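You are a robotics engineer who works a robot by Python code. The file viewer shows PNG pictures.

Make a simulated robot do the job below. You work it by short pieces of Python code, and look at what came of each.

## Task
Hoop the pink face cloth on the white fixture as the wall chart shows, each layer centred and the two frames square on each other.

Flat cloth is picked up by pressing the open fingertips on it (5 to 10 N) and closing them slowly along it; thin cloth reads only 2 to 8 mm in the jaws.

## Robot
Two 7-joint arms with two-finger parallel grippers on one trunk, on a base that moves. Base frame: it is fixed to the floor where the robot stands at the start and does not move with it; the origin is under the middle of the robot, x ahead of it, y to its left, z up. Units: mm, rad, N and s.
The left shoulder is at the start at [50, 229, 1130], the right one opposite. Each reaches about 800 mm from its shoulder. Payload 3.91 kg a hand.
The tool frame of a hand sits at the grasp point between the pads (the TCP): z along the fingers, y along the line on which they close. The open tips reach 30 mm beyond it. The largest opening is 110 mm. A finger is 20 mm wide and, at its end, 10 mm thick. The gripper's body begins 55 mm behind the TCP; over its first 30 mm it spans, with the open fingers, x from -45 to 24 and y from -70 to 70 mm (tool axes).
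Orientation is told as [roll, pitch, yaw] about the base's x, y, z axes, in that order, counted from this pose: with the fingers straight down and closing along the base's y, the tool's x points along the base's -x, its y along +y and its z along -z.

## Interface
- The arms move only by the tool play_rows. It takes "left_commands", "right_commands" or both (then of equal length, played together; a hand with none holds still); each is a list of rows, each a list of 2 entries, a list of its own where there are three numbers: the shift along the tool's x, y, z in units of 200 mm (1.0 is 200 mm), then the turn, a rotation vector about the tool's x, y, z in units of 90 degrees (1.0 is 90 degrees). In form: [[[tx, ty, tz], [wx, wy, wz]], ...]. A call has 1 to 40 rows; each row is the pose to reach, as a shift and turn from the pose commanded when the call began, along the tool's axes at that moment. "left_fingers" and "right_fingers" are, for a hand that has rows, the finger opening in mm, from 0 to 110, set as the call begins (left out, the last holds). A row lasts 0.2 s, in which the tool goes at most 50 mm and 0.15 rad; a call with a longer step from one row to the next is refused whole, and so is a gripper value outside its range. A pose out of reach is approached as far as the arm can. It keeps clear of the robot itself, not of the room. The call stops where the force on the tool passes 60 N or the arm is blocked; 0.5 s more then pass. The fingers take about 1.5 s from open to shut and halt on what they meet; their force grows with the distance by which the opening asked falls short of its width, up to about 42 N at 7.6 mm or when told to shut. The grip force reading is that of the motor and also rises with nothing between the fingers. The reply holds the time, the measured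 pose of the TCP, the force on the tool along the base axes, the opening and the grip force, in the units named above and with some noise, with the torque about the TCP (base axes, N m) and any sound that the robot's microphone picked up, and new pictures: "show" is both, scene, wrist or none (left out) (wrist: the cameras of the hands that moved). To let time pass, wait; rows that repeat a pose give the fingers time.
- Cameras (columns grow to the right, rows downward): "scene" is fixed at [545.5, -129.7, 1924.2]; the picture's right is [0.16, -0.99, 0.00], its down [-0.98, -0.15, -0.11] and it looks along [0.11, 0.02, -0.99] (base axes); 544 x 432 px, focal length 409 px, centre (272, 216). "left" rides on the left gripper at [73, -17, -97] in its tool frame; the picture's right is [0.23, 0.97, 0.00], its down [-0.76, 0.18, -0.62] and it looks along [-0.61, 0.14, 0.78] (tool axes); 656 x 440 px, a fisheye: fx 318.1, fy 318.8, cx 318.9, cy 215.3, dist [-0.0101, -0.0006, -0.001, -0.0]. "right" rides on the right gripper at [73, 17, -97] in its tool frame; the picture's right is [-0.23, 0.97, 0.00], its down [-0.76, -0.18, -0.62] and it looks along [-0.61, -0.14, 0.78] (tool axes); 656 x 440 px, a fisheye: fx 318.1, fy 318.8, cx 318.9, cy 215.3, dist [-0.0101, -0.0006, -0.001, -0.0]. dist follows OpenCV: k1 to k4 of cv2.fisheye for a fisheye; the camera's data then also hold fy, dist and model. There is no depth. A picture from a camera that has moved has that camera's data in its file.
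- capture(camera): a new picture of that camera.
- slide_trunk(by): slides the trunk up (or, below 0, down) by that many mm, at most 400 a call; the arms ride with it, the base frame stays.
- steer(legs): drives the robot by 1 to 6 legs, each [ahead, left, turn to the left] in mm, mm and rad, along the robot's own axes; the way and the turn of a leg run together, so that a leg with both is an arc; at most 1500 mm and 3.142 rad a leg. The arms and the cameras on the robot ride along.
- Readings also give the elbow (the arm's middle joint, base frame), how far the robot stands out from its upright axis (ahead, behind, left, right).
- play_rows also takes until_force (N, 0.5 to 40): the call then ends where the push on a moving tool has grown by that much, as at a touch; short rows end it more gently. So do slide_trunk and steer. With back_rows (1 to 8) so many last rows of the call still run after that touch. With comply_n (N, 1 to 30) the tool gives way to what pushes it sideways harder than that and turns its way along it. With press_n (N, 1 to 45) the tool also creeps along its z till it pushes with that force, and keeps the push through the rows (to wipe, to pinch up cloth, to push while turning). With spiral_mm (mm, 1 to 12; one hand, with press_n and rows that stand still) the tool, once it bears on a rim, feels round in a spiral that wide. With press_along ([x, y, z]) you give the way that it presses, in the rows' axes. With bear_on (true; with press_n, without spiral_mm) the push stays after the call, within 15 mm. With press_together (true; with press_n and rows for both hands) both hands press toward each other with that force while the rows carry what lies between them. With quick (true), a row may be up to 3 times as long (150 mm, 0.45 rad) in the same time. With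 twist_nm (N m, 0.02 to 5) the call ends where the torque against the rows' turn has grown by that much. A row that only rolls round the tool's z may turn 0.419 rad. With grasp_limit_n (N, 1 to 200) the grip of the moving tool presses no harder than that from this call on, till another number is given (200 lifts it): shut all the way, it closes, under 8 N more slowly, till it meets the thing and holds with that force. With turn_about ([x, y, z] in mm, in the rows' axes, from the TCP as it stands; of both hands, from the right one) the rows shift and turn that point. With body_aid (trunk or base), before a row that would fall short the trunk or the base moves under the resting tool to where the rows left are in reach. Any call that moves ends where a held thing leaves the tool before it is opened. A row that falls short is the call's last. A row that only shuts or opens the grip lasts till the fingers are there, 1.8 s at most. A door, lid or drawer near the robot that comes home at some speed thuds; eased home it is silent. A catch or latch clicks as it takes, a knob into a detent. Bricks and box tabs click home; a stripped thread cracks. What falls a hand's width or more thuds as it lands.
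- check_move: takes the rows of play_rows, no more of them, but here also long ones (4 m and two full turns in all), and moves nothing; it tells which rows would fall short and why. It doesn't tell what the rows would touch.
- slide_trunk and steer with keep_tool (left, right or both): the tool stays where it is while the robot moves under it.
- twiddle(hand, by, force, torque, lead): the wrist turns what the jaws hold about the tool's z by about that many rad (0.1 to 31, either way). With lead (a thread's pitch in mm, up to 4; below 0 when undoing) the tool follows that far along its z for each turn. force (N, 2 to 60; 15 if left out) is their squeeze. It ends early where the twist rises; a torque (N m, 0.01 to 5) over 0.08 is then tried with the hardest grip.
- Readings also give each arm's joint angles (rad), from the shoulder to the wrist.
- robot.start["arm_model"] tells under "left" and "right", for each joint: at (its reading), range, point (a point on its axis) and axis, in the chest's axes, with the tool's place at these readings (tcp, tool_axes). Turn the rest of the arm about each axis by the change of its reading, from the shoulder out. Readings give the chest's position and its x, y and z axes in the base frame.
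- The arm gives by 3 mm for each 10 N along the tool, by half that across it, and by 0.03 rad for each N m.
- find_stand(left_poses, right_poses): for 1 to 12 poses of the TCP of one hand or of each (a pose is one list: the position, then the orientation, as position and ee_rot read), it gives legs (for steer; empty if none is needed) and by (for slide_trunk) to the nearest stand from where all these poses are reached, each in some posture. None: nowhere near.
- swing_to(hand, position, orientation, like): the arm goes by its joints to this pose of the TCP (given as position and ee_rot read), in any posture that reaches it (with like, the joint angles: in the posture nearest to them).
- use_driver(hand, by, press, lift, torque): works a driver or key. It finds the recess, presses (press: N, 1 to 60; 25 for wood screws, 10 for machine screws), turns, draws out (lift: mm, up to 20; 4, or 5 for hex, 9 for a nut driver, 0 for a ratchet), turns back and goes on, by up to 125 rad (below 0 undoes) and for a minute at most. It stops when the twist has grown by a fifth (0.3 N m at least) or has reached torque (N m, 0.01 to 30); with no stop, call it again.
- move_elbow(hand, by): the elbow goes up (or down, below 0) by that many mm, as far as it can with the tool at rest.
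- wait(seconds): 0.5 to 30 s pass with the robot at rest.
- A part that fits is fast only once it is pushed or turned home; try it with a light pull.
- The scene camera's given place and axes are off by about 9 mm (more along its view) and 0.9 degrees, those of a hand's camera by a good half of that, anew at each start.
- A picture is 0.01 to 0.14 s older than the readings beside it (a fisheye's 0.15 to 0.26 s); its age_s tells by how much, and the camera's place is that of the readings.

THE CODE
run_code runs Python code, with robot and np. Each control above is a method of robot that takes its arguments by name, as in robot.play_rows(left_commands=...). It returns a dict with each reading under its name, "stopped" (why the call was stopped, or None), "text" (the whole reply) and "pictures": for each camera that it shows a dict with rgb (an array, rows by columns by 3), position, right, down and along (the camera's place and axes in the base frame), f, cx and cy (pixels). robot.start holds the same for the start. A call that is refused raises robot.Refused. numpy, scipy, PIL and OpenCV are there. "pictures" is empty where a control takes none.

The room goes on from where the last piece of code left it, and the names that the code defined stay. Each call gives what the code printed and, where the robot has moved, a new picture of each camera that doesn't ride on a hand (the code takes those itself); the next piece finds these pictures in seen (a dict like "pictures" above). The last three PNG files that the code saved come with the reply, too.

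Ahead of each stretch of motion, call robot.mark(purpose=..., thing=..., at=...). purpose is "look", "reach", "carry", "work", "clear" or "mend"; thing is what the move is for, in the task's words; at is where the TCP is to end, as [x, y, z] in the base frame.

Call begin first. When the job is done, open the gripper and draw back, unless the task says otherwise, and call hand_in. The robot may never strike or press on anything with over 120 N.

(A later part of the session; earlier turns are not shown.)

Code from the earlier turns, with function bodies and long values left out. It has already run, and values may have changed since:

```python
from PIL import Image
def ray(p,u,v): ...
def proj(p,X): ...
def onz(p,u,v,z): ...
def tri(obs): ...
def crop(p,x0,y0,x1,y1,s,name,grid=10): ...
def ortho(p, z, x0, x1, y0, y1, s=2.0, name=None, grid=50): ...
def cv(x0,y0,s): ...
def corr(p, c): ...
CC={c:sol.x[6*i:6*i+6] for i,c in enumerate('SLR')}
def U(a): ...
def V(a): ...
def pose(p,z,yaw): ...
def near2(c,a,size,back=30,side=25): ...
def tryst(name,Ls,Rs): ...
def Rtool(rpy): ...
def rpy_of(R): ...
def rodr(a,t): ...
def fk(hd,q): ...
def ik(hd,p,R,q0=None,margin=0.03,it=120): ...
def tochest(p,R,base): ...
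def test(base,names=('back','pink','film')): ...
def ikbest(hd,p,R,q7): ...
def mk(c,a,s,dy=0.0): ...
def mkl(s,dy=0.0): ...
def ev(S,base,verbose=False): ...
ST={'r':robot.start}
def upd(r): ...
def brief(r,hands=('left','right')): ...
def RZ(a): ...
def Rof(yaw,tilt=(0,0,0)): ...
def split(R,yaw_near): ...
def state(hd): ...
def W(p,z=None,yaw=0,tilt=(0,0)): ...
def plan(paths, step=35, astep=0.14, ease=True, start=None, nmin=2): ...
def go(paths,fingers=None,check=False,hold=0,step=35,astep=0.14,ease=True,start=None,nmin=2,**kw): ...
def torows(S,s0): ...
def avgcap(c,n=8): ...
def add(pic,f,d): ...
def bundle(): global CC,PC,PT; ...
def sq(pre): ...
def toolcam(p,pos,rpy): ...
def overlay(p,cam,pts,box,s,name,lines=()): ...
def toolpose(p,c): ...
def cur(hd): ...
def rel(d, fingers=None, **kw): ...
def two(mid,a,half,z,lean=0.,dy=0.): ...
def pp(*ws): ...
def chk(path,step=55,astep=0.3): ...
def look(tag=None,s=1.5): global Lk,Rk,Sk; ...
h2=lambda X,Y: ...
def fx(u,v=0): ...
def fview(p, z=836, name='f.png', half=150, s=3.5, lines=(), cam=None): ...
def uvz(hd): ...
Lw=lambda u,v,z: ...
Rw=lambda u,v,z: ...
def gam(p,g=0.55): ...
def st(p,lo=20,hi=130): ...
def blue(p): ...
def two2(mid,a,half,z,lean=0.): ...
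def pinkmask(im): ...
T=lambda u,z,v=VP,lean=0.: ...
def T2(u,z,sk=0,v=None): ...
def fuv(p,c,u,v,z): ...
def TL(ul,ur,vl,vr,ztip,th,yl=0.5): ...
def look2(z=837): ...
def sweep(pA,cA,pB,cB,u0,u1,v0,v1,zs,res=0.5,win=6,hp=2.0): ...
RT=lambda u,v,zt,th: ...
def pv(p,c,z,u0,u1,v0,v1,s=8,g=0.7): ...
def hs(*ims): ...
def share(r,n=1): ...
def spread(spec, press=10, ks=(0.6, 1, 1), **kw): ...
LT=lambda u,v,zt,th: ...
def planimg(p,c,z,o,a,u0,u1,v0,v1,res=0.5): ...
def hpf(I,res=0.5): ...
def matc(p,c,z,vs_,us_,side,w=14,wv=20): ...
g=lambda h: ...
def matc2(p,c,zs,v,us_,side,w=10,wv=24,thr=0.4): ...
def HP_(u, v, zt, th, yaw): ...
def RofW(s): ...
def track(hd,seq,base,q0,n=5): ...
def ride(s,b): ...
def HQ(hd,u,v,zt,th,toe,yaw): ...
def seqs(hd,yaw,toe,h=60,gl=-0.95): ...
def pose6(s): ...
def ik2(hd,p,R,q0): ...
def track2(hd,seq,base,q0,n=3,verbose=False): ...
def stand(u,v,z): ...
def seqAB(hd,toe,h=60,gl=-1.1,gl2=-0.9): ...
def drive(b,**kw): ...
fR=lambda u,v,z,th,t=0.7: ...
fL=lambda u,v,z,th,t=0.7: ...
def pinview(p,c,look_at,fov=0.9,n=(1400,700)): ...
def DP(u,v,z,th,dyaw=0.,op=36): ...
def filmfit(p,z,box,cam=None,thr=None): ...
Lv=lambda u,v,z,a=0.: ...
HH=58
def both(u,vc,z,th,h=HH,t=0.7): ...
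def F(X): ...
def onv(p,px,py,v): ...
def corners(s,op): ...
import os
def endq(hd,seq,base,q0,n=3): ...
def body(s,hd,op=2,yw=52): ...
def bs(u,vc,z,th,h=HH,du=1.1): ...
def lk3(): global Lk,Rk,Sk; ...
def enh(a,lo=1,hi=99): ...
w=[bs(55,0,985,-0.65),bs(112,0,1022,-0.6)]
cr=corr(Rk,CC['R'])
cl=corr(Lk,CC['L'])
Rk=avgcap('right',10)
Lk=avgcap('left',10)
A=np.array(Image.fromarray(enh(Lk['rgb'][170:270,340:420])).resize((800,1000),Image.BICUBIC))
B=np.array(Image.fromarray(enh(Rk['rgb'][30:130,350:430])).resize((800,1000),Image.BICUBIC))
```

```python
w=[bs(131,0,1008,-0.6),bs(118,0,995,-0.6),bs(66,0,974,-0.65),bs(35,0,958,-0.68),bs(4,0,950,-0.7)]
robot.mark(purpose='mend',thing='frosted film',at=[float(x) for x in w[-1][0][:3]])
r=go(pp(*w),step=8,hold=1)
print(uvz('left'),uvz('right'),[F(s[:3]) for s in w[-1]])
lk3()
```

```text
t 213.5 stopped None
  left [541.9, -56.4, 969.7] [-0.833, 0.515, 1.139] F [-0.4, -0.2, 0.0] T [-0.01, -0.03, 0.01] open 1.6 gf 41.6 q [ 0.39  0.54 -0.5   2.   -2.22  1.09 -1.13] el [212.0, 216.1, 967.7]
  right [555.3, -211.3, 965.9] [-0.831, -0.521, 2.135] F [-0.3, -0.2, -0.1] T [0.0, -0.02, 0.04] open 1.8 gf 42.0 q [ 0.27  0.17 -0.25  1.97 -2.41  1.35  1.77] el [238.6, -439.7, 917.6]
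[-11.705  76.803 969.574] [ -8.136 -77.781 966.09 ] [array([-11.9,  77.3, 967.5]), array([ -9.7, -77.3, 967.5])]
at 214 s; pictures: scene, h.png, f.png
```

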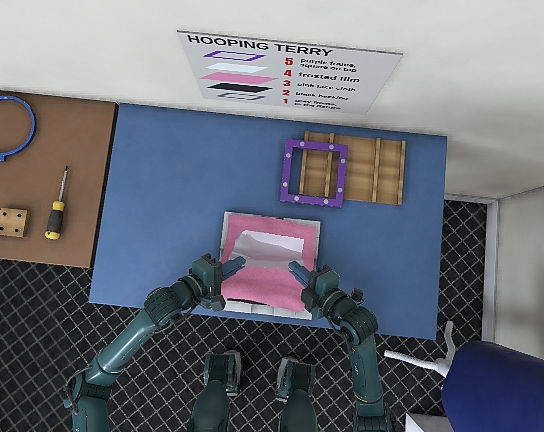

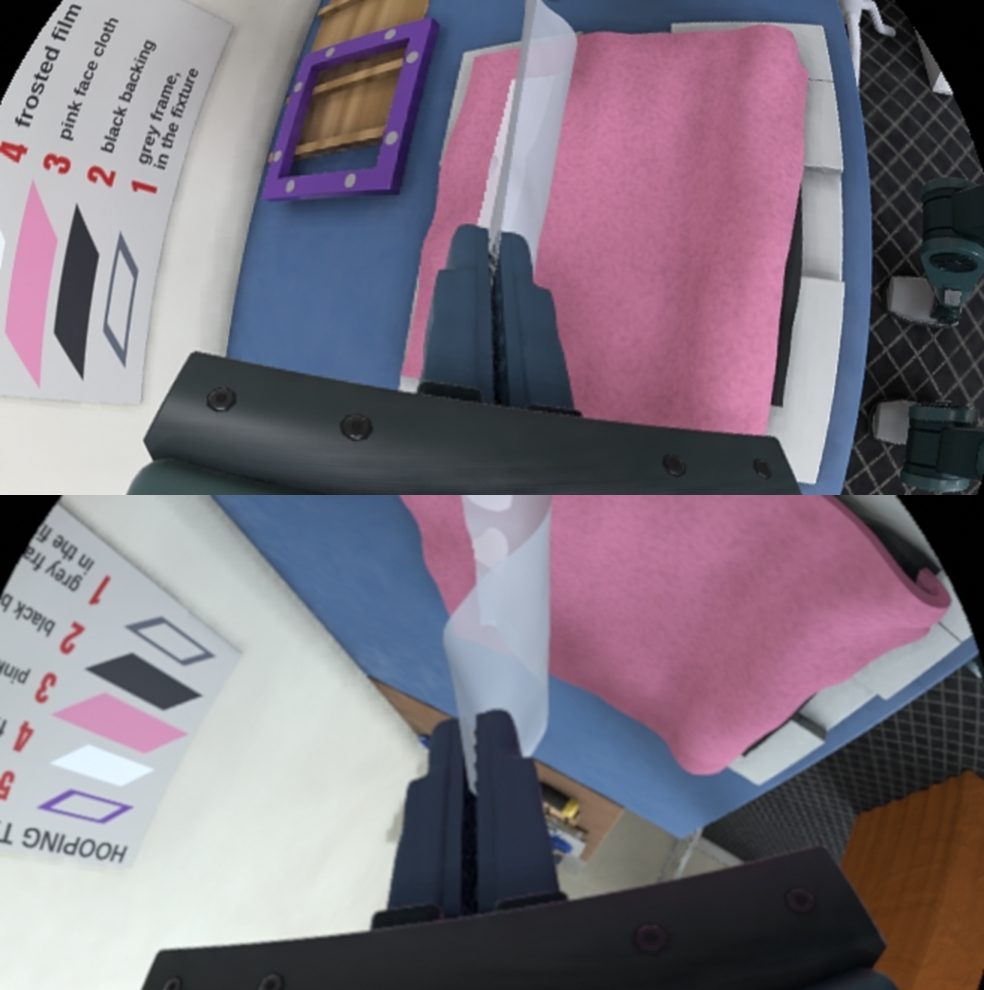

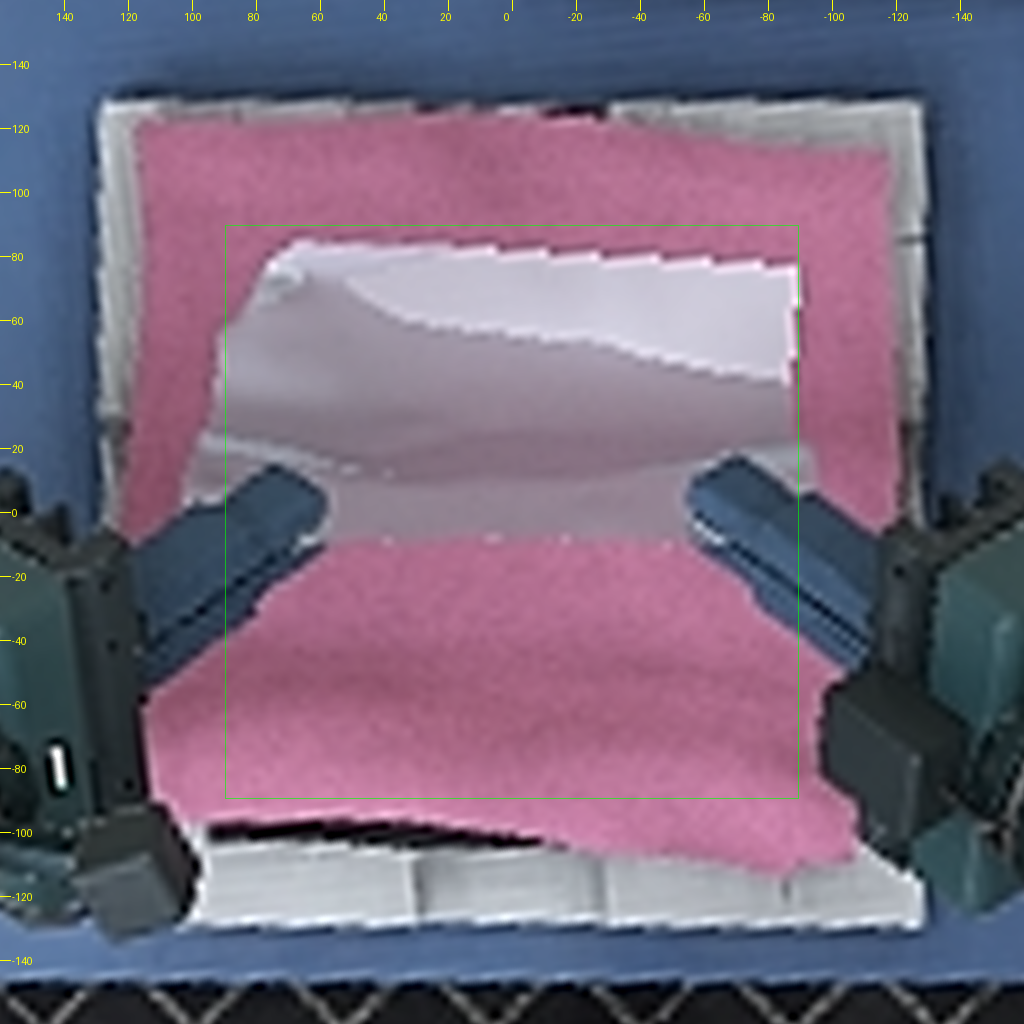

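```python
Rk=avgcap('right',14); Sk=avgcap('scene',14); Lk=avgcap('left',8)
A=np.array(Image.fromarray(enh(Rk['rgb'][40:160,290:386],5,99.5)).resize((800,1000),Image.BICUBIC))
B=np.array(Image.fromarray(enh(Sk['rgb'][220:270,226:266])).resize((800,1000),Image.BICUBIC))
Image.fromarray(np.hstack([A,B])).save('z.png')
cr=corr(Rk,CC['R']); cl=corr(Lk,CC['L'])
for u,v,z in ((85,68,842),(85,68,852),(75,76,842),(75,76,852),(55,90,842),(55,90,862),(70,70,842)):
    p=fx(u,v).copy(); p[2]=z; print((u,v,z),((proj(cr,p)-[290,40])*800/96).round(),proj(cl,p).round())
for f in ('h.png','f.png'): os.remove(f)
```

```text
(85, 68, 842) [307. 329.] [306. 206.]
(85, 68, 852) [264. 392.] [300. 204.]
(75, 76, 842) [389. 395.] [313. 216.]
(75, 76, 852) [347. 458.] [307. 214.]
(55, 90, 842) [545. 516.] [330. 234.]
(55, 90, 862) [465. 644.] [318. 233.]
(70, 70, 842) [420. 383.] [319. 210.]
at 214 s; pictures: z.png
```

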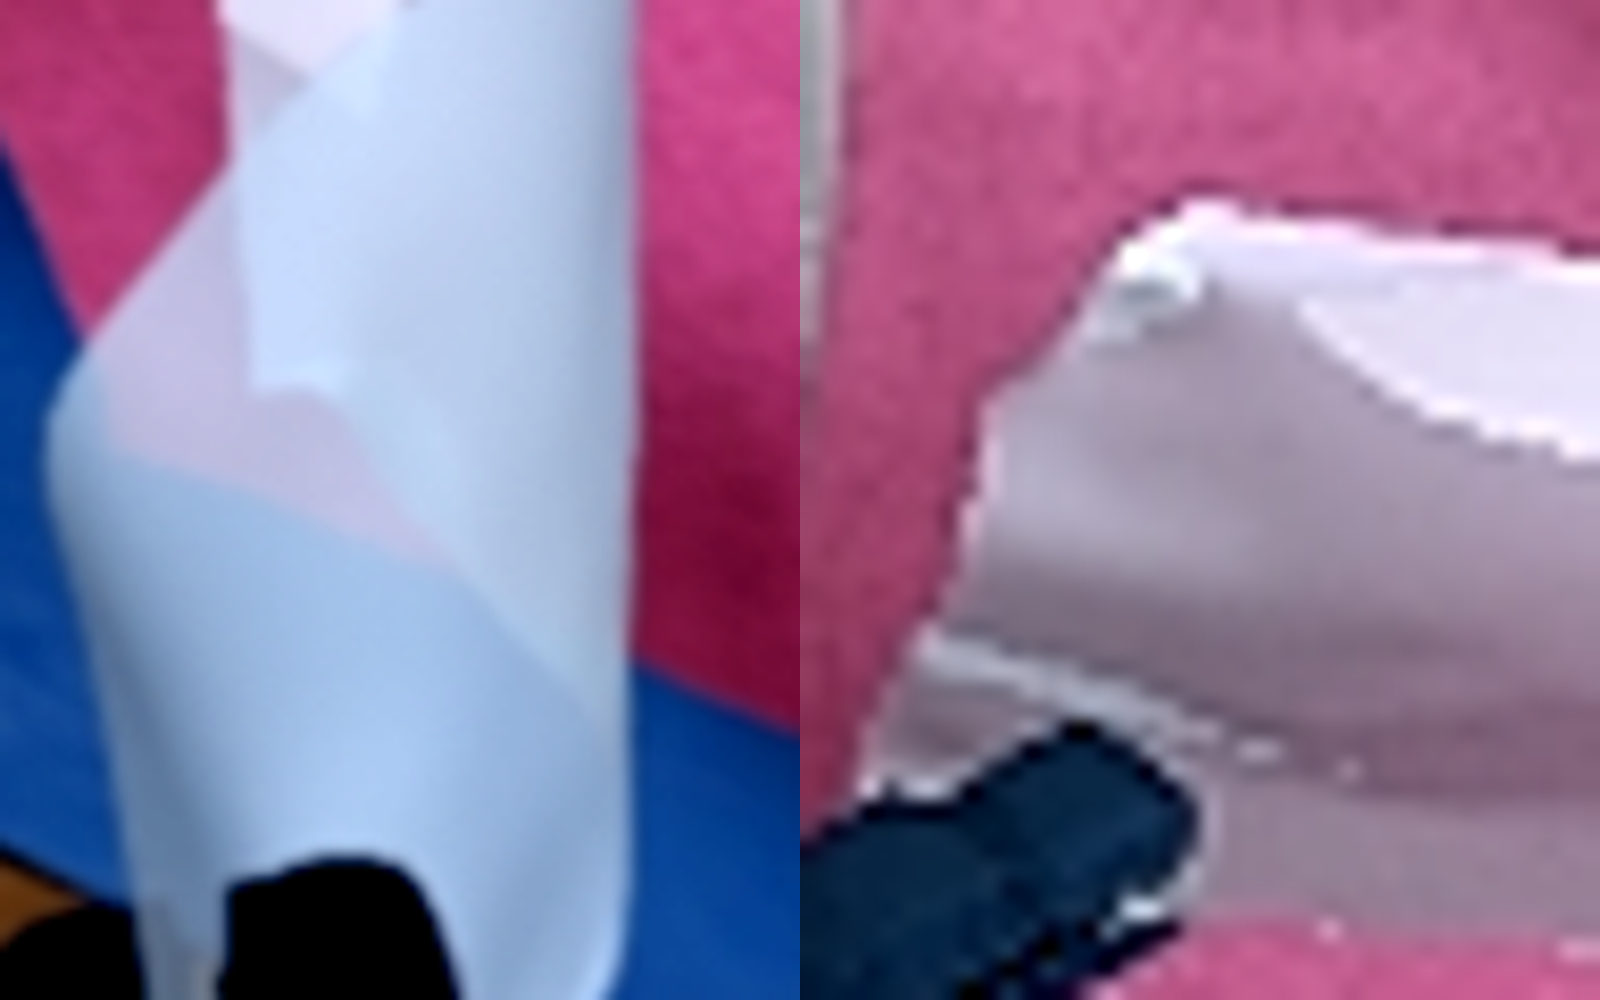

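```python
r=ST['r']; q0={hd:r[hd+'_joint angles'] for hd in ('left','right')}
x,y,a=r['robot x, y, heading']; b=(x,y,a,r['chest position'][2]); print(b)
def flipseq(T,t=0.7):
    B=lambda u,z,th:(fL(u,HH,z,th,t),fR(u,-HH,z,th,t))
    return [B(4,950,-0.7),B(45,1010,-0.5),B(0,1040,-0.1),B(-110,1030,0.45*T/0.7),B(-100,1008,0.55*T/0.7),B(-15,955,0.62*T/0.7),B(35,897,T),B(62,856,T)]
for T in (0.5,0.7):
    seq=flipseq(T); print('T',T)
    for i,hd in enumerate(('left','right')): print(hd,track2(hd,[w[i] for w in seq],b,q0[hd],verbose=True))
    for i,hd in enumerate(('left','right')): print(hd,body(seq[-1][i],hd))
    chk(pp(*seq[1:]))
```

```text
(63.0, -173.7, 0.058, 1208.4)
T 0.5
   [ 0.81  0.59 -0.68  1.79 -1.93  1.21 -0.96] err 0.0 elbow [ 251.  392. -171.] wrist [459. 211. -51.]
   [ 1.11  0.69 -0.94  1.72 -1.51  1.33 -0.72] err 0.0 elbow [279. 414. -99.] wrist [478. 212.  -1.]
   [ 1.21  0.84 -1.18  1.89 -1.15  1.3  -0.48] err 0.0 elbow [259. 448. -70.] wrist [438. 211. -19.]
   [ 1.28  0.82 -1.33  1.79 -1.06  1.26 -0.57] err 0.0 elbow [267. 442. -61.] wrist [459. 211. -45.]
   [ 1.31  0.6  -1.47  1.29 -0.95  1.34 -0.85] err 0.0 elbow [309. 387. -67.] wrist [ 552.  212. -101.]
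   [ 1.3   0.33 -1.6   0.73 -0.82  1.46 -1.13] err 0.0 elbow [338. 311. -81.] wrist [ 610.  213. -164.]
   [ 1.24  0.04 -1.64  0.13 -0.78  1.61 -1.39] err 12.8 elbow [ 343.  222. -102.] wrist [ 627.  213. -201.]
left (np.float64(12.755494315509829), np.float64(0.0995342795984909), np.float64(446.12027426755435))
   [ 0.72  0.4  -0.52  1.77 -2.08  1.37  2.12] err 0.0 elbow [ 254. -341. -206.] wrist [ 462. -188.  -51.]
   [ 1.07  0.59 -0.88  1.7  -1.59  1.38  2.45] err 0.0 elbow [ 290. -389. -116.] wrist [ 481. -188.   -1.]
   [ 1.4   0.81 -1.42  1.87 -1.06  1.17  2.63] err 0.1 elbow [ 276. -439.  -35.] wrist [ 441. -188.  -19.]
   [ 1.7   0.74 -1.88  1.77 -0.74  1.    2.39] err 0.0 elbow [ 290. -425.   24.] wrist [ 462. -188.  -45.]
   [ 1.49  0.53 -1.77  1.26 -0.73  1.21  2.2 ] err 0.0 elbow [ 326. -368.  -27.] wrist [ 555. -187. -101.]
   [ 1.33  0.26 -1.69  0.68 -0.74  1.44  1.99] err 0.0 elbow [ 345. -290.  -76.] wrist [ 614. -187. -164.]
   [ 1.24 -0.   -1.66  0.13 -0.77  1.59  1.77] err 17.7 elbow [ 343. -208. -101.] wrist [ 626. -188. -200.]
right (np.float64(17.734192897956888), np.float64(0.09870970337037091), np.float64(442.6504595335209))
left {'body': [array([124.9, 147.2, 862.7]), array([135.9, 166.5, 882.8])], 'cam': array([146. ,  84. , 974.4]), 'tip': array([ 68.6,  65.6, 845.1])}
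right {'body': [array([ 131.4, -131.1,  874.6]), array([ 142.4, -150.4,  894.7])], 'cam': array([  71.1, -195.6,  908.1]), 'tip': array([ 68.6, -65.6, 845.1])}
11 left hand would fall short: row 11 (row 11: joint 4 at its end (1 is at the shoulder); short by 13.0 mm and 0.0 rad; the last pose is in reach with the trunk moved by -50.0 mm; with body_aid the robot looks for a place from which the rows are in reach)
right hand would fall short: row 11 (row 11: the arm is stretched; short by 12.0 mm and 0.0 rad; the last pose is in reach with the trunk moved by 
T 0.7
   [ 0.81  0.59 -0.68  1.79 -1.93  1.21 -0.96] err 0.0 elbow [ 251.  392. -171.] wrist [459. 211. -51.]
   [ 1.11  0.69 -0.94  1.72 -1.51  1.33 -0.72] err 0.0 elbow [279. 414. -99.] wrist [478. 212.  -1.]
   [ 1.25  0.81 -1.24  1.81 -1.04  1.34 -0.49] err 0.0 elbow [267. 441. -66.] wrist [458. 211. -27.]
   [ 1.33  0.78 -1.42  1.68 -0.91  1.31 -0.58] err 0.0 elbow [279. 432. -53.] wrist [483. 212. -57.]
   [ 1.37  0.51 -1.6   1.1  -0.76  1.44 -0.88] err 0.0 elbow [324. 363. -57.] wrist [ 577.  212. -116.]
   [ 1.28  0.04 -1.75  0.14 -0.63  1.79 -1.24] err 5.6 elbow [347. 222. -92.] wrist [ 634.  213. -181.]
   [ 1.23  0.04 -1.7   0.13 -0.69  1.7  -1.27] err 50.8 elbow [ 342.  222. -105.] wrist [ 625.  216. -207.]
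left (np.float64(50.834595545581735), np.float64(0.09708123683833964), np.float64(446.12027426755435))
   [ 0.72  0.4  -0.52  1.77 -2.08  1.37  2.12] err 0.0 elbow [ 254. -341. -206.] wrist [ 462. -188.  -51.]
   [ 1.07  0.59 -0.88  1.7  -1.59  1.38  2.45] err 0.0 elbow [ 290. -389. -116.] wrist [ 481. -188.   -1.]
   [ 1.59  0.77 -1.68  1.78 -0.81  1.13  2.53] err 0.0 elbow [ 286. -431.    2.] wrist [ 461. -188.  -27.]
   [ 1.68  0.69 -1.89  1.66 -0.61  1.11  2.37] err 0.0 elbow [ 300. -412.   20.] wrist [ 486. -188.  -57.]
   [ 1.46  0.44 -1.79  1.07 -0.61  1.38  2.2 ] err 0.0 elbow [ 337. -343.  -35.] wrist [ 581. -187. -116.]
   [ 1.29 -0.   -1.78  0.14 -0.6   1.76  1.92] err 10.6 elbow [ 346. -209.  -91.] wrist [ 633. -188. -180.]
   [ 1.24  0.   -1.72  0.13 -0.67  1.68  1.89] err 55.7 elbow [ 342. -210. -105.] wrist [ 624. -191. -206.]
right (np.float64(55.74570875474987), np.float64(0.09674276301256371), np.float64(442.6504595335209))
left {'body': [array([125. , 147.2, 850.1]), array([139.8, 166.5, 867.6])], 'cam': array([167.9,  84. , 955.3]), 'tip': array([ 66.3,  65.6, 844. ])}
right {'body': [array([ 133.7, -131.1,  860.4]), array([ 148.5, -150.4,  877.9])], 'cam': array([  81.3, -195.6,  905.3]), 'tip': array([ 66.3, -65.6, 844. ])}
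11 left hand would fall short: row 10, 11 (row 10: the arm is stretched; short by 28.0 mm and 0.017 rad; no clear posture reaches the last pose from here; it does with the base 100.0 mm ahead and 0.0 to the left; it does with the tool turned by [0.244, -0.384, 0.262] rad about the base axes; with body_aid the robot looks for a place from which the rows are in reach)
right hand would fall short: row 1
at 214 s; pictures: scene
```

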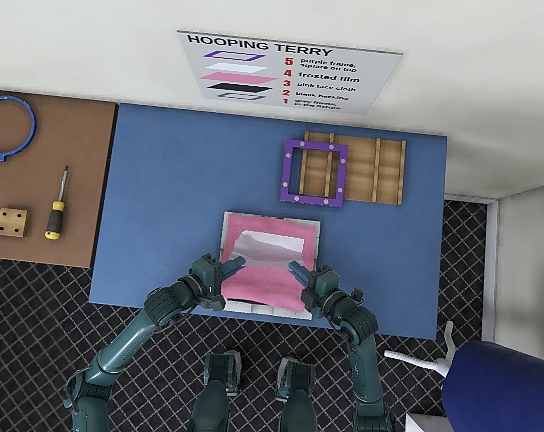

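```python
b2=stand(-380,-12,1209)
seq=[bs(4,0,950,-0.7),bs(25,0,1005,-0.5),bs(-40,0,1045,-0.1),bs(-228,0,1035,0.55)]
q1={hd:endq(hd,[w[i] for w in seq],b,q0[hd]) for i,hd in enumerate(('left','right'))}
seq2=[bs(-118,0,1035,0.55),bs(-100,0,1008,0.58),bs(-15,0,955,0.62),bs(35,0,897,0.68),bs(62,0,856,0.72),bs(100,0,890,0.7,HH+30)]
res=[track2(hd,[w[i] for w in seq2],b2,q1[hd],verbose=True) for i,hd in enumerate(('left','right'))]; print(res)
chk(pp(*seq[1:]))
if max(x[0] for x in res)<1:
    robot.mark(purpose='mend',thing='frosted film',at=[float(x) for x in seq[-1][0][:3]])
    r=go(pp(*seq[1:]),step=25)
    robot.mark(purpose='mend',thing='frosted film',at=[float(x) for x in seq2[0][0][:3]])
    r=drive(b2)
    print(uvz('left'),uvz('right'))
    lk3()
```

```text
[ 1.1   0.97 -1.24  2.14 -1.05  1.22 -0.34] err 0.0 elbow [224. 473. -81.] wrist [371. 212. -60.]
   [ 1.15  0.79 -1.38  1.72 -0.99  1.29 -0.59] err 0.0 elbow [263. 436. -91.] wrist [ 462.  212. -117.]
   [ 1.17  0.62 -1.51  1.34 -0.89  1.35 -0.82] err 0.0 elbow [ 293.  393. -102.] wrist [ 520.  212. -181.]
   [ 1.17  0.47 -1.61  1.03 -0.8   1.41 -0.98] err 0.0 elbow [ 312.  353. -113.] wrist [ 552.  212. -226.]
   [ 1.29  0.45 -1.71  0.87 -0.69  1.52 -1.06] err 0.0 elbow [326. 345. -84.] wrist [ 587.  242. -190.]
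   [ 1.8   0.85 -2.05  2.13 -0.67  0.84  2.52] err 0.0 elbow [ 265. -449.   41.] wrist [ 373. -188.  -60.]
   [ 1.54  0.71 -1.91  1.7  -0.66  1.04  2.37] err 0.0 elbow [ 298. -416.  -13.] wrist [ 464. -188. -117.]
   [ 1.34  0.55 -1.8   1.32 -0.68  1.22  2.24] err 0.0 elbow [ 316. -375.  -67.] wrist [ 522. -188. -181.]
   [ 1.23  0.41 -1.73  1.   -0.69  1.35  2.15] err 0.0 elbow [ 324. -335. -102.] wrist [ 554. -188. -227.]
   [ 1.3   0.39 -1.75  0.85 -0.65  1.49  2.09] err 0.0 elbow [ 333. -329.  -81.] wrist [ 590. -218. -190.]
[(np.float64(0.0031198410022091937), np.float64(0.3016072415268498), np.float64(394.46959448965583)), (np.float64(0.10645891737611751), np.float64(0.318931173146471), np.float64(388.7261141939988))]
7 every row is in reach
t 216.9 stopped None
  left [335.2, -71.3, 1054.0] [0.668, 0.587, 2.049] F [-0.2, -0.8, -0.3] T [-0.03, -0.02, 0.02] open 1.6 gf 42.1 q [ 0.61  0.69 -0.55  2.23 -1.29  1.64 -0.08] el [241.5, 255.8, 1016.3]
  right [346.2, -222.6, 1055.1] [0.665, -0.581, 1.221] F [0.4, 0.7, 0.1] T [0.0, -0.04, 0.01] open 1.8 gf 42.5 q [ 0.97  0.85 -1.    2.22 -1.18  1.31  3.02] el [327.9, -607.5, 1095.5]
t 218.9 stopped None
  left [451.1, -64.0, 1052.7] [0.677, 0.585, 2.062] F [0.2, -0.5, -0.1] T [0.02, -0.04, 0.0] open 1.6 gf 41.6 q [ 0.61  0.69 -0.55  2.23 -1.29  1.64 -0.08] el [359.0, 262.9, 1017.1]
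  right [464.6, -216.1, 1053.6] [0.664, -0.581, 1.232] F [-0.4, 0.5, 0.1] T [0.0, -0.02, 0.02] open 1.8 gf 41.8 q [ 0.97  0.85 -1.    2.22 -1.18  1.32  3.01] el [448.0, -603.8, 1096.5]
[177.6, -170.7, 0.069] [181.5, -171.4, 1208.8]
[-102.357   75.931 1052.507] [ -99.349  -75.859 1053.747]
at 221 s; pictures: scene, h.png, f.png
```

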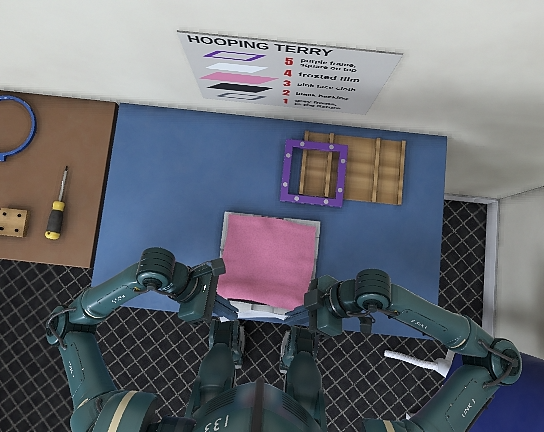

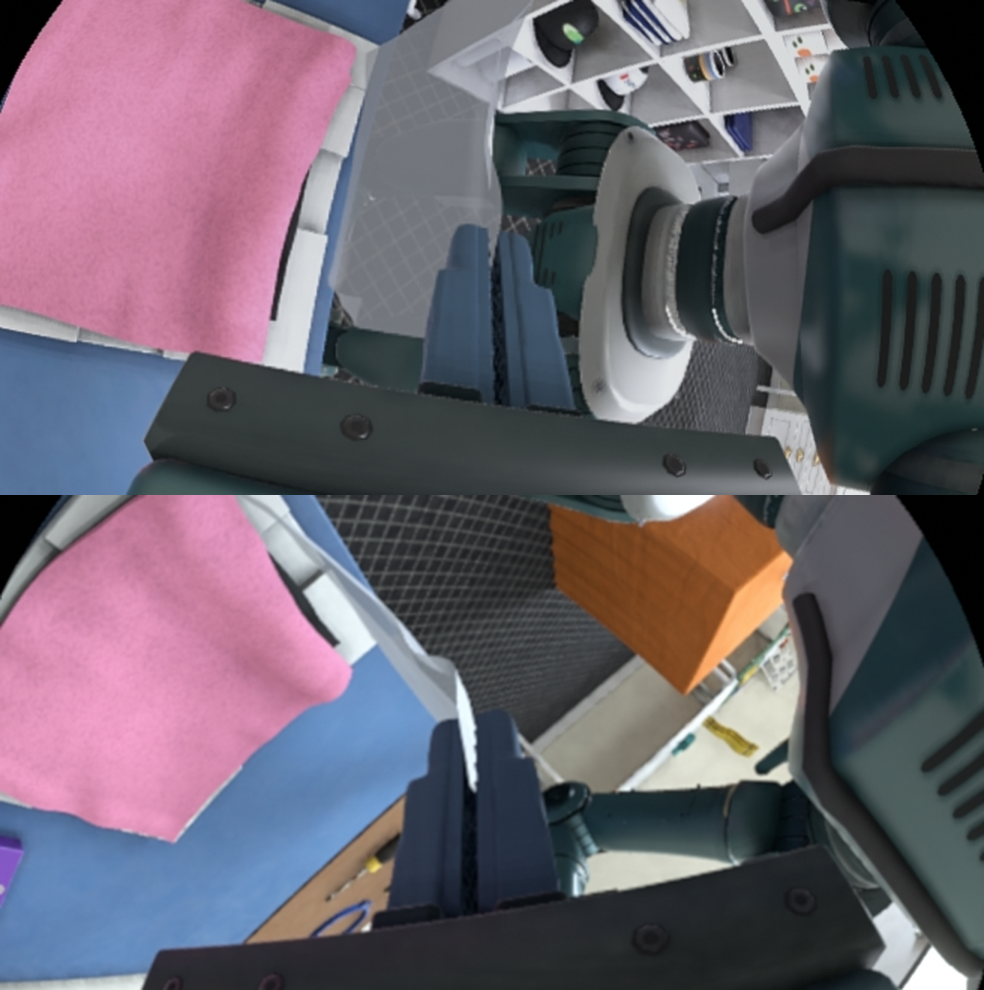

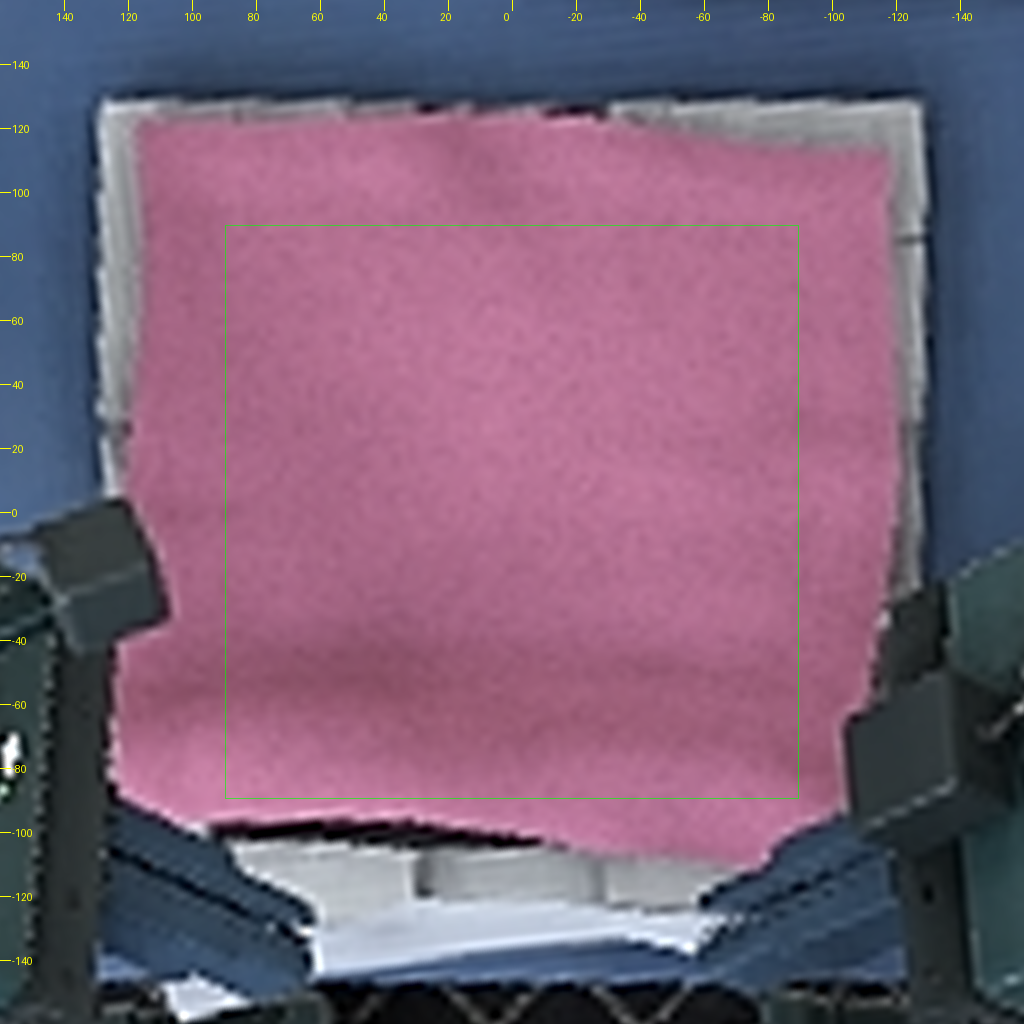

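```python
B=lambda u,z,th,h=HH,vc=0: bs(u,vc,z,th,h,du=0)
w=[B(-106,1016,0.56),B(-84,1003,0.58),B(-46,982,0.6),B(-18,956,0.62)]
chk(pp(*w,B(35,897,0.68),B(62,856,0.72)))
robot.mark(purpose='carry',thing='frosted film',at=[float(x) for x in w[-1][0][:3]])
r=go(pp(*w),step=9,hold=1)
print(uvz('left'),uvz('right'),[F(s[:3]) for s in w[-1]])
lk3()
```

```text
6 every row is in reach
t 224.2 stopped None
  left [547.2, -55.8, 974.0] [0.754, 0.554, 2.089] F [0.4, -1.5, -0.5] T [0.0, 0.0, 0.06] open 1.6 gf 41.8 q [ 0.66  0.56 -0.67  1.74 -1.38  1.71 -0.42] el [383.0, 230.7, 1006.6]
  right [557.9, -210.5, 975.6] [0.753, -0.554, 1.178] F [-0.1, 1.8, -0.1] T [-0.01, -0.04, -0.01] open 1.8 gf 41.8 q [ 0.92  0.69 -1.08  1.74 -1.18  1.41  2.69] el [469.7, -563.8, 1064.8]
[ -5.828  77.56  974.152] [ -4.562 -77.409 975.222] [array([ -4.7,  77.3, 974.7]), array([ -4.7, -77.3, 974.7])]
at 226 s; pictures: scene, h.png, f.png
```

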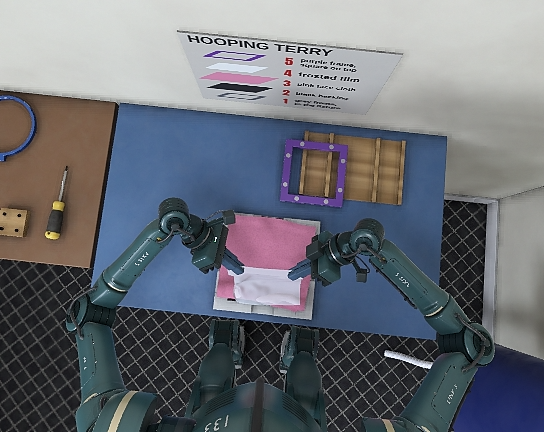

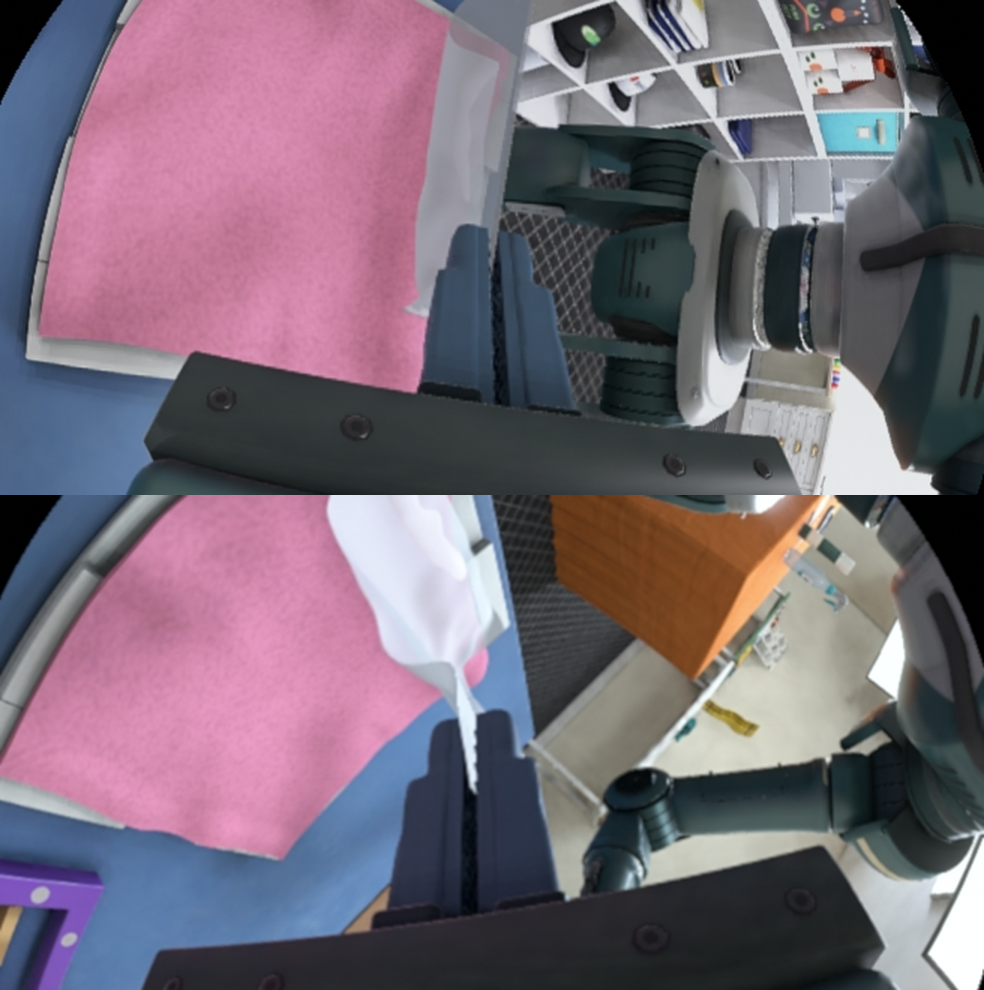

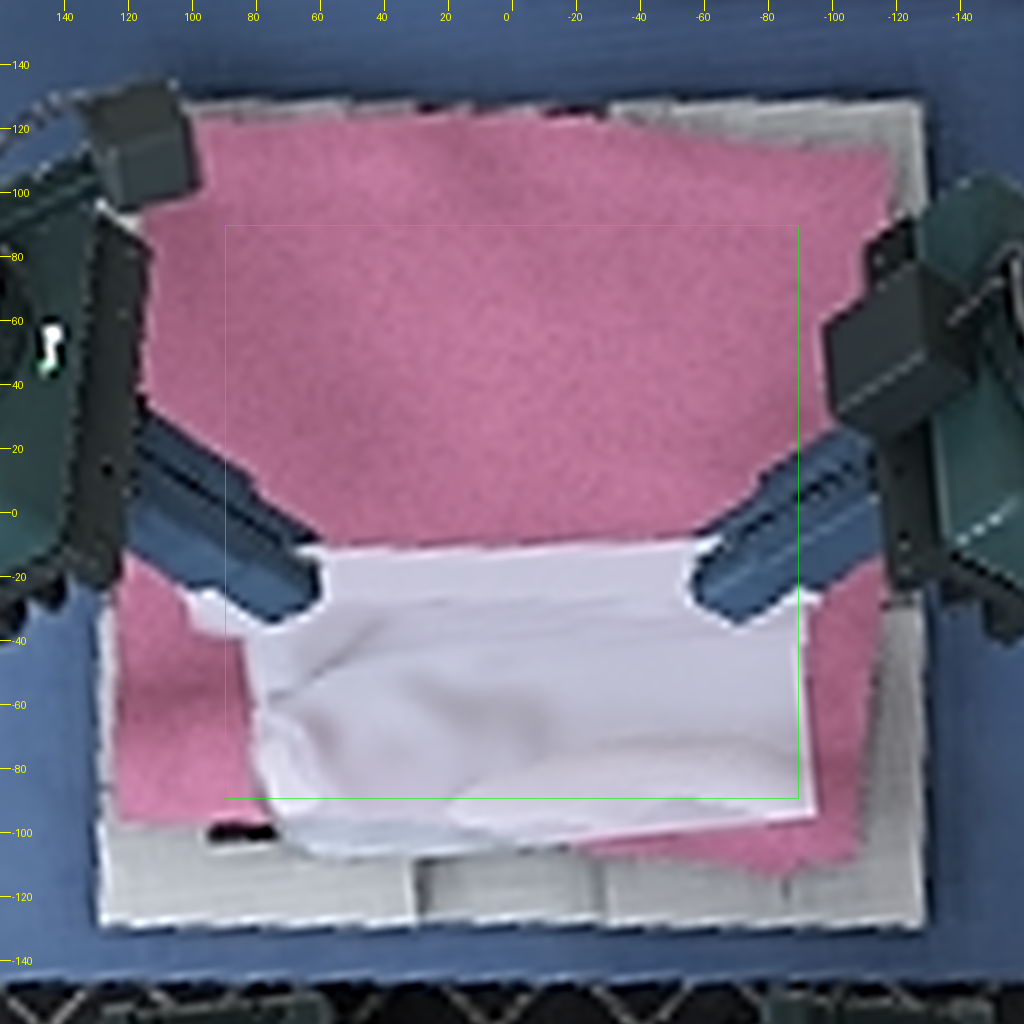

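```python
Rk=avgcap('right',12); Sk=avgcap('scene',14); Lk=avgcap('left',12)
A=np.array(Image.fromarray(enh(Lk['rgb'][0:240,240:360],2,99.5)).resize((500,1000),Image.BICUBIC))
Bq=np.array(Image.fromarray(enh(Rk['rgb'][0:200,210:350],15,99.9)).resize((700,1000),Image.BICUBIC))
C=np.array(Image.fromarray(enh(Sk['rgb'][260:315,226:270],25,99.9)).resize((800,1000),Image.BICUBIC))
Image.fromarray(np.hstack([A,Bq,C])).save('z.png')
cr=corr(Rk,CC['R']); cl=corr(Lk,CC['L'])
for f in ('h.png','f.png'): os.remove(f)
```

```text
at 227 s; pictures: z.png
```

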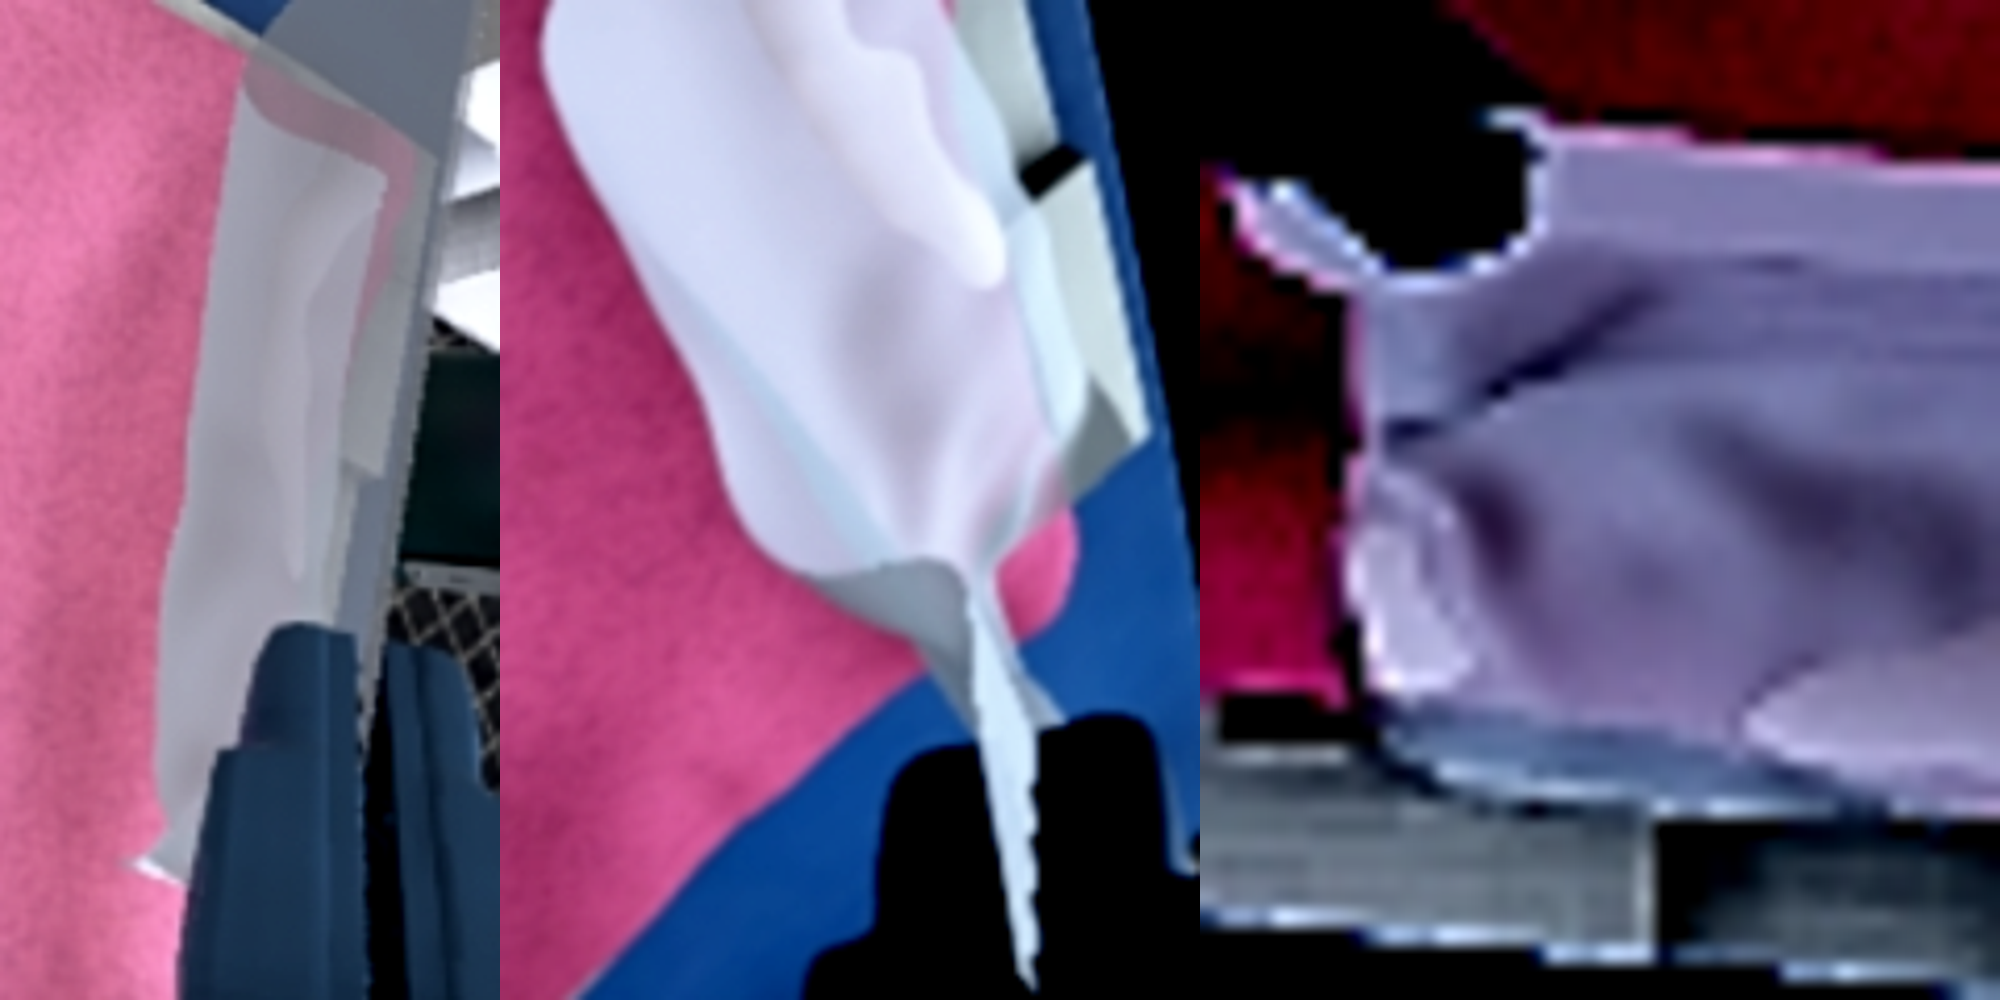

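```python
w=[B(15,928,0.65,vc=0.5),B(42,892,0.68,vc=1),B(60,862,0.72,vc=1)]
robot.mark(purpose='carry',thing='frosted film',at=[float(x) for x in w[-1][0][:3]])
r=go(pp(*w),step=10,hold=1)
print(uvz('left'),uvz('right'),[F(s[:3]) for s in w[-1]])
lk3()
```

```text
t 230.4 stopped None
  left [629.6, -51.9, 881.3] [0.847, 0.502, 2.14] F [0.9, -0.4, 0.4] T [0.02, -0.04, -0.01] open 1.6 gf 42.6 q [ 0.8   0.35 -0.79  1.06 -1.46  1.75 -0.79] el [432.3, 172.0, 1013.4]
  right [638.0, -205.5, 877.9] [0.851, -0.507, 1.139] F [0.4, 0.2, 0.0] T [0.01, -0.05, 0.01] open 1.8 gf 41.5 q [ 0.94  0.41 -1.15  1.07 -1.18  1.55  2.33] el [497.3, -485.0, 1044.5]
[ 76.469  76.166 880.655] [ 74.6   -77.013 878.337] [array([ 75.1,  78.3, 879.3]), array([ 75.1, -76.3, 879.3])]
at 230 s; pictures: scene, h.png, f.png
```

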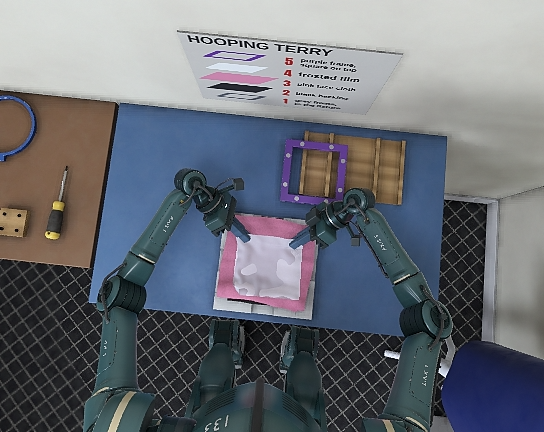

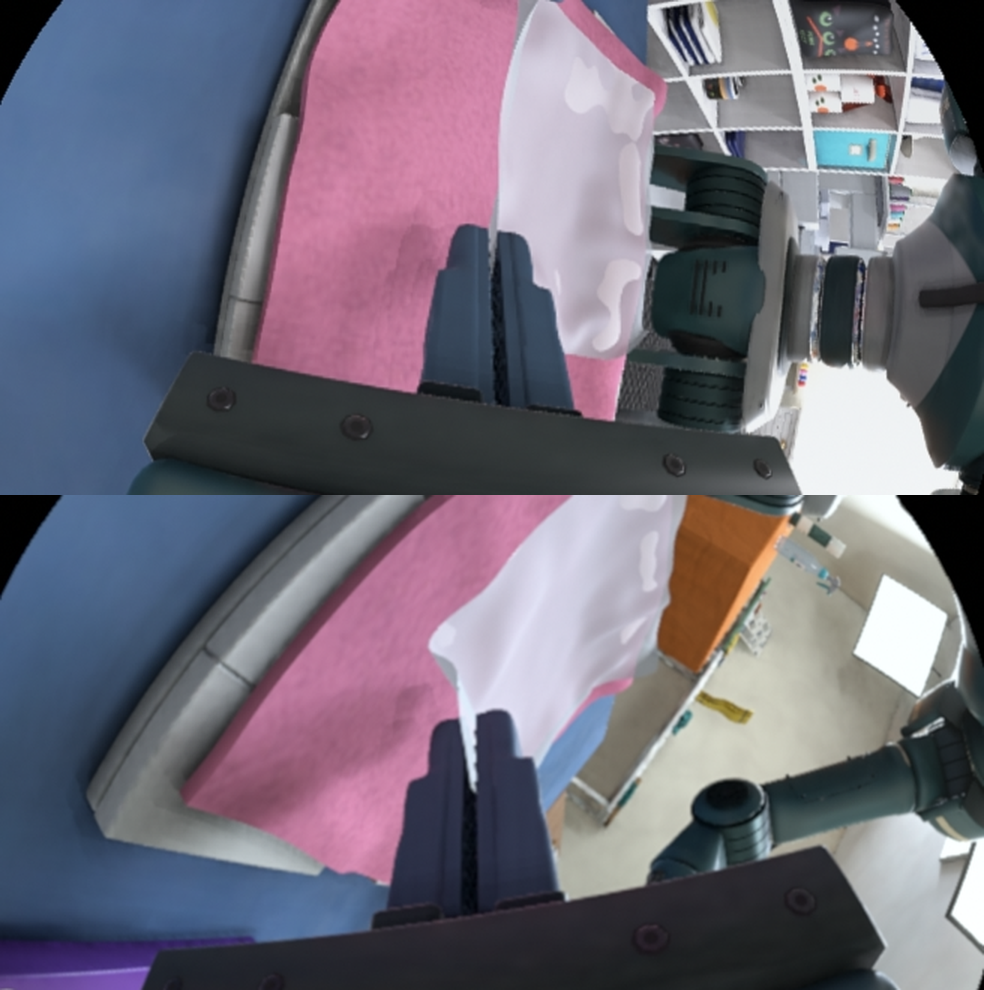

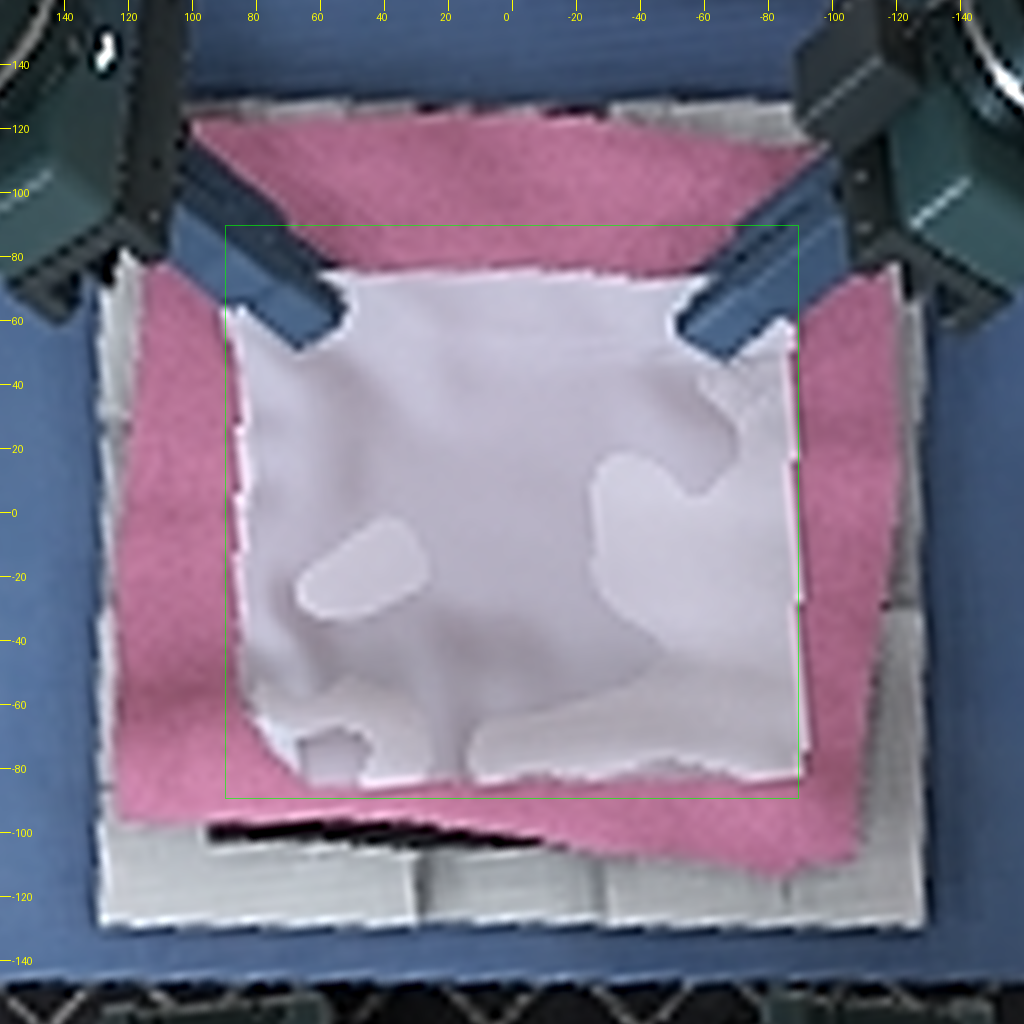

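```python
Rk=avgcap('right',12); Sk=avgcap('scene',16); Lk=avgcap('left',16)
A=np.array(Image.fromarray(enh(Lk['rgb'][155:255,365:445],2,99.5)).resize((800,1000),Image.BICUBIC))
Bq=np.array(Image.fromarray(enh(Rk['rgb'][60:160,380:460],2,99.9)).resize((640,800),Image.BICUBIC)); Bq=np.vstack([Bq,np.zeros((200,640,3),np.uint8)])
C=np.array(Image.fromarray(enh(Sk['rgb'][272:305,228:250],5,99.9)).resize((660,1000),Image.BICUBIC))
Image.fromarray(np.hstack([A,Bq,C])).save('z.png')
cr=corr(Rk,CC['R']); cl=corr(Lk,CC['L'])
for u,v,z in ((-84,63,852),(-62,82,848),(-62,82,858),(-75,72,852),(-75,72,865),(-84,40,852),(-96,122,850)):
    p=fx(u,v).copy(); p[2]=z; print((u,v,z),((proj(cl,p)-[365,155])*10).round(),((proj(cr,p)-[380,60])*8+[800,0]).round())
for f in ('h.png','f.png'): os.remove(f)
```

```text
(-84, 63, 852) [523. 620.] [1186.  227.]
(-62, 82, 848) [342. 807.] [1041.  409.]
(-62, 82, 858) [450. 824.] [1109.  455.]
(-75, 72, 852) [467. 710.] [1136.  315.]
(-75, 72, 865) [605. 729.] [1227.  375.]
(-84, 40, 852) [561. 364.] [1215.  116.]
(-96, 122, 850) [ 441. 1271.] [1156.  392.]
at 230 s; pictures: none, as the robot has not moved
```

```python
Image.fromarray(np.hstack([A,Bq,C])).resize((1890,900)).save('z2.png')
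```

```text
at 230 s; pictures: z2.png
```

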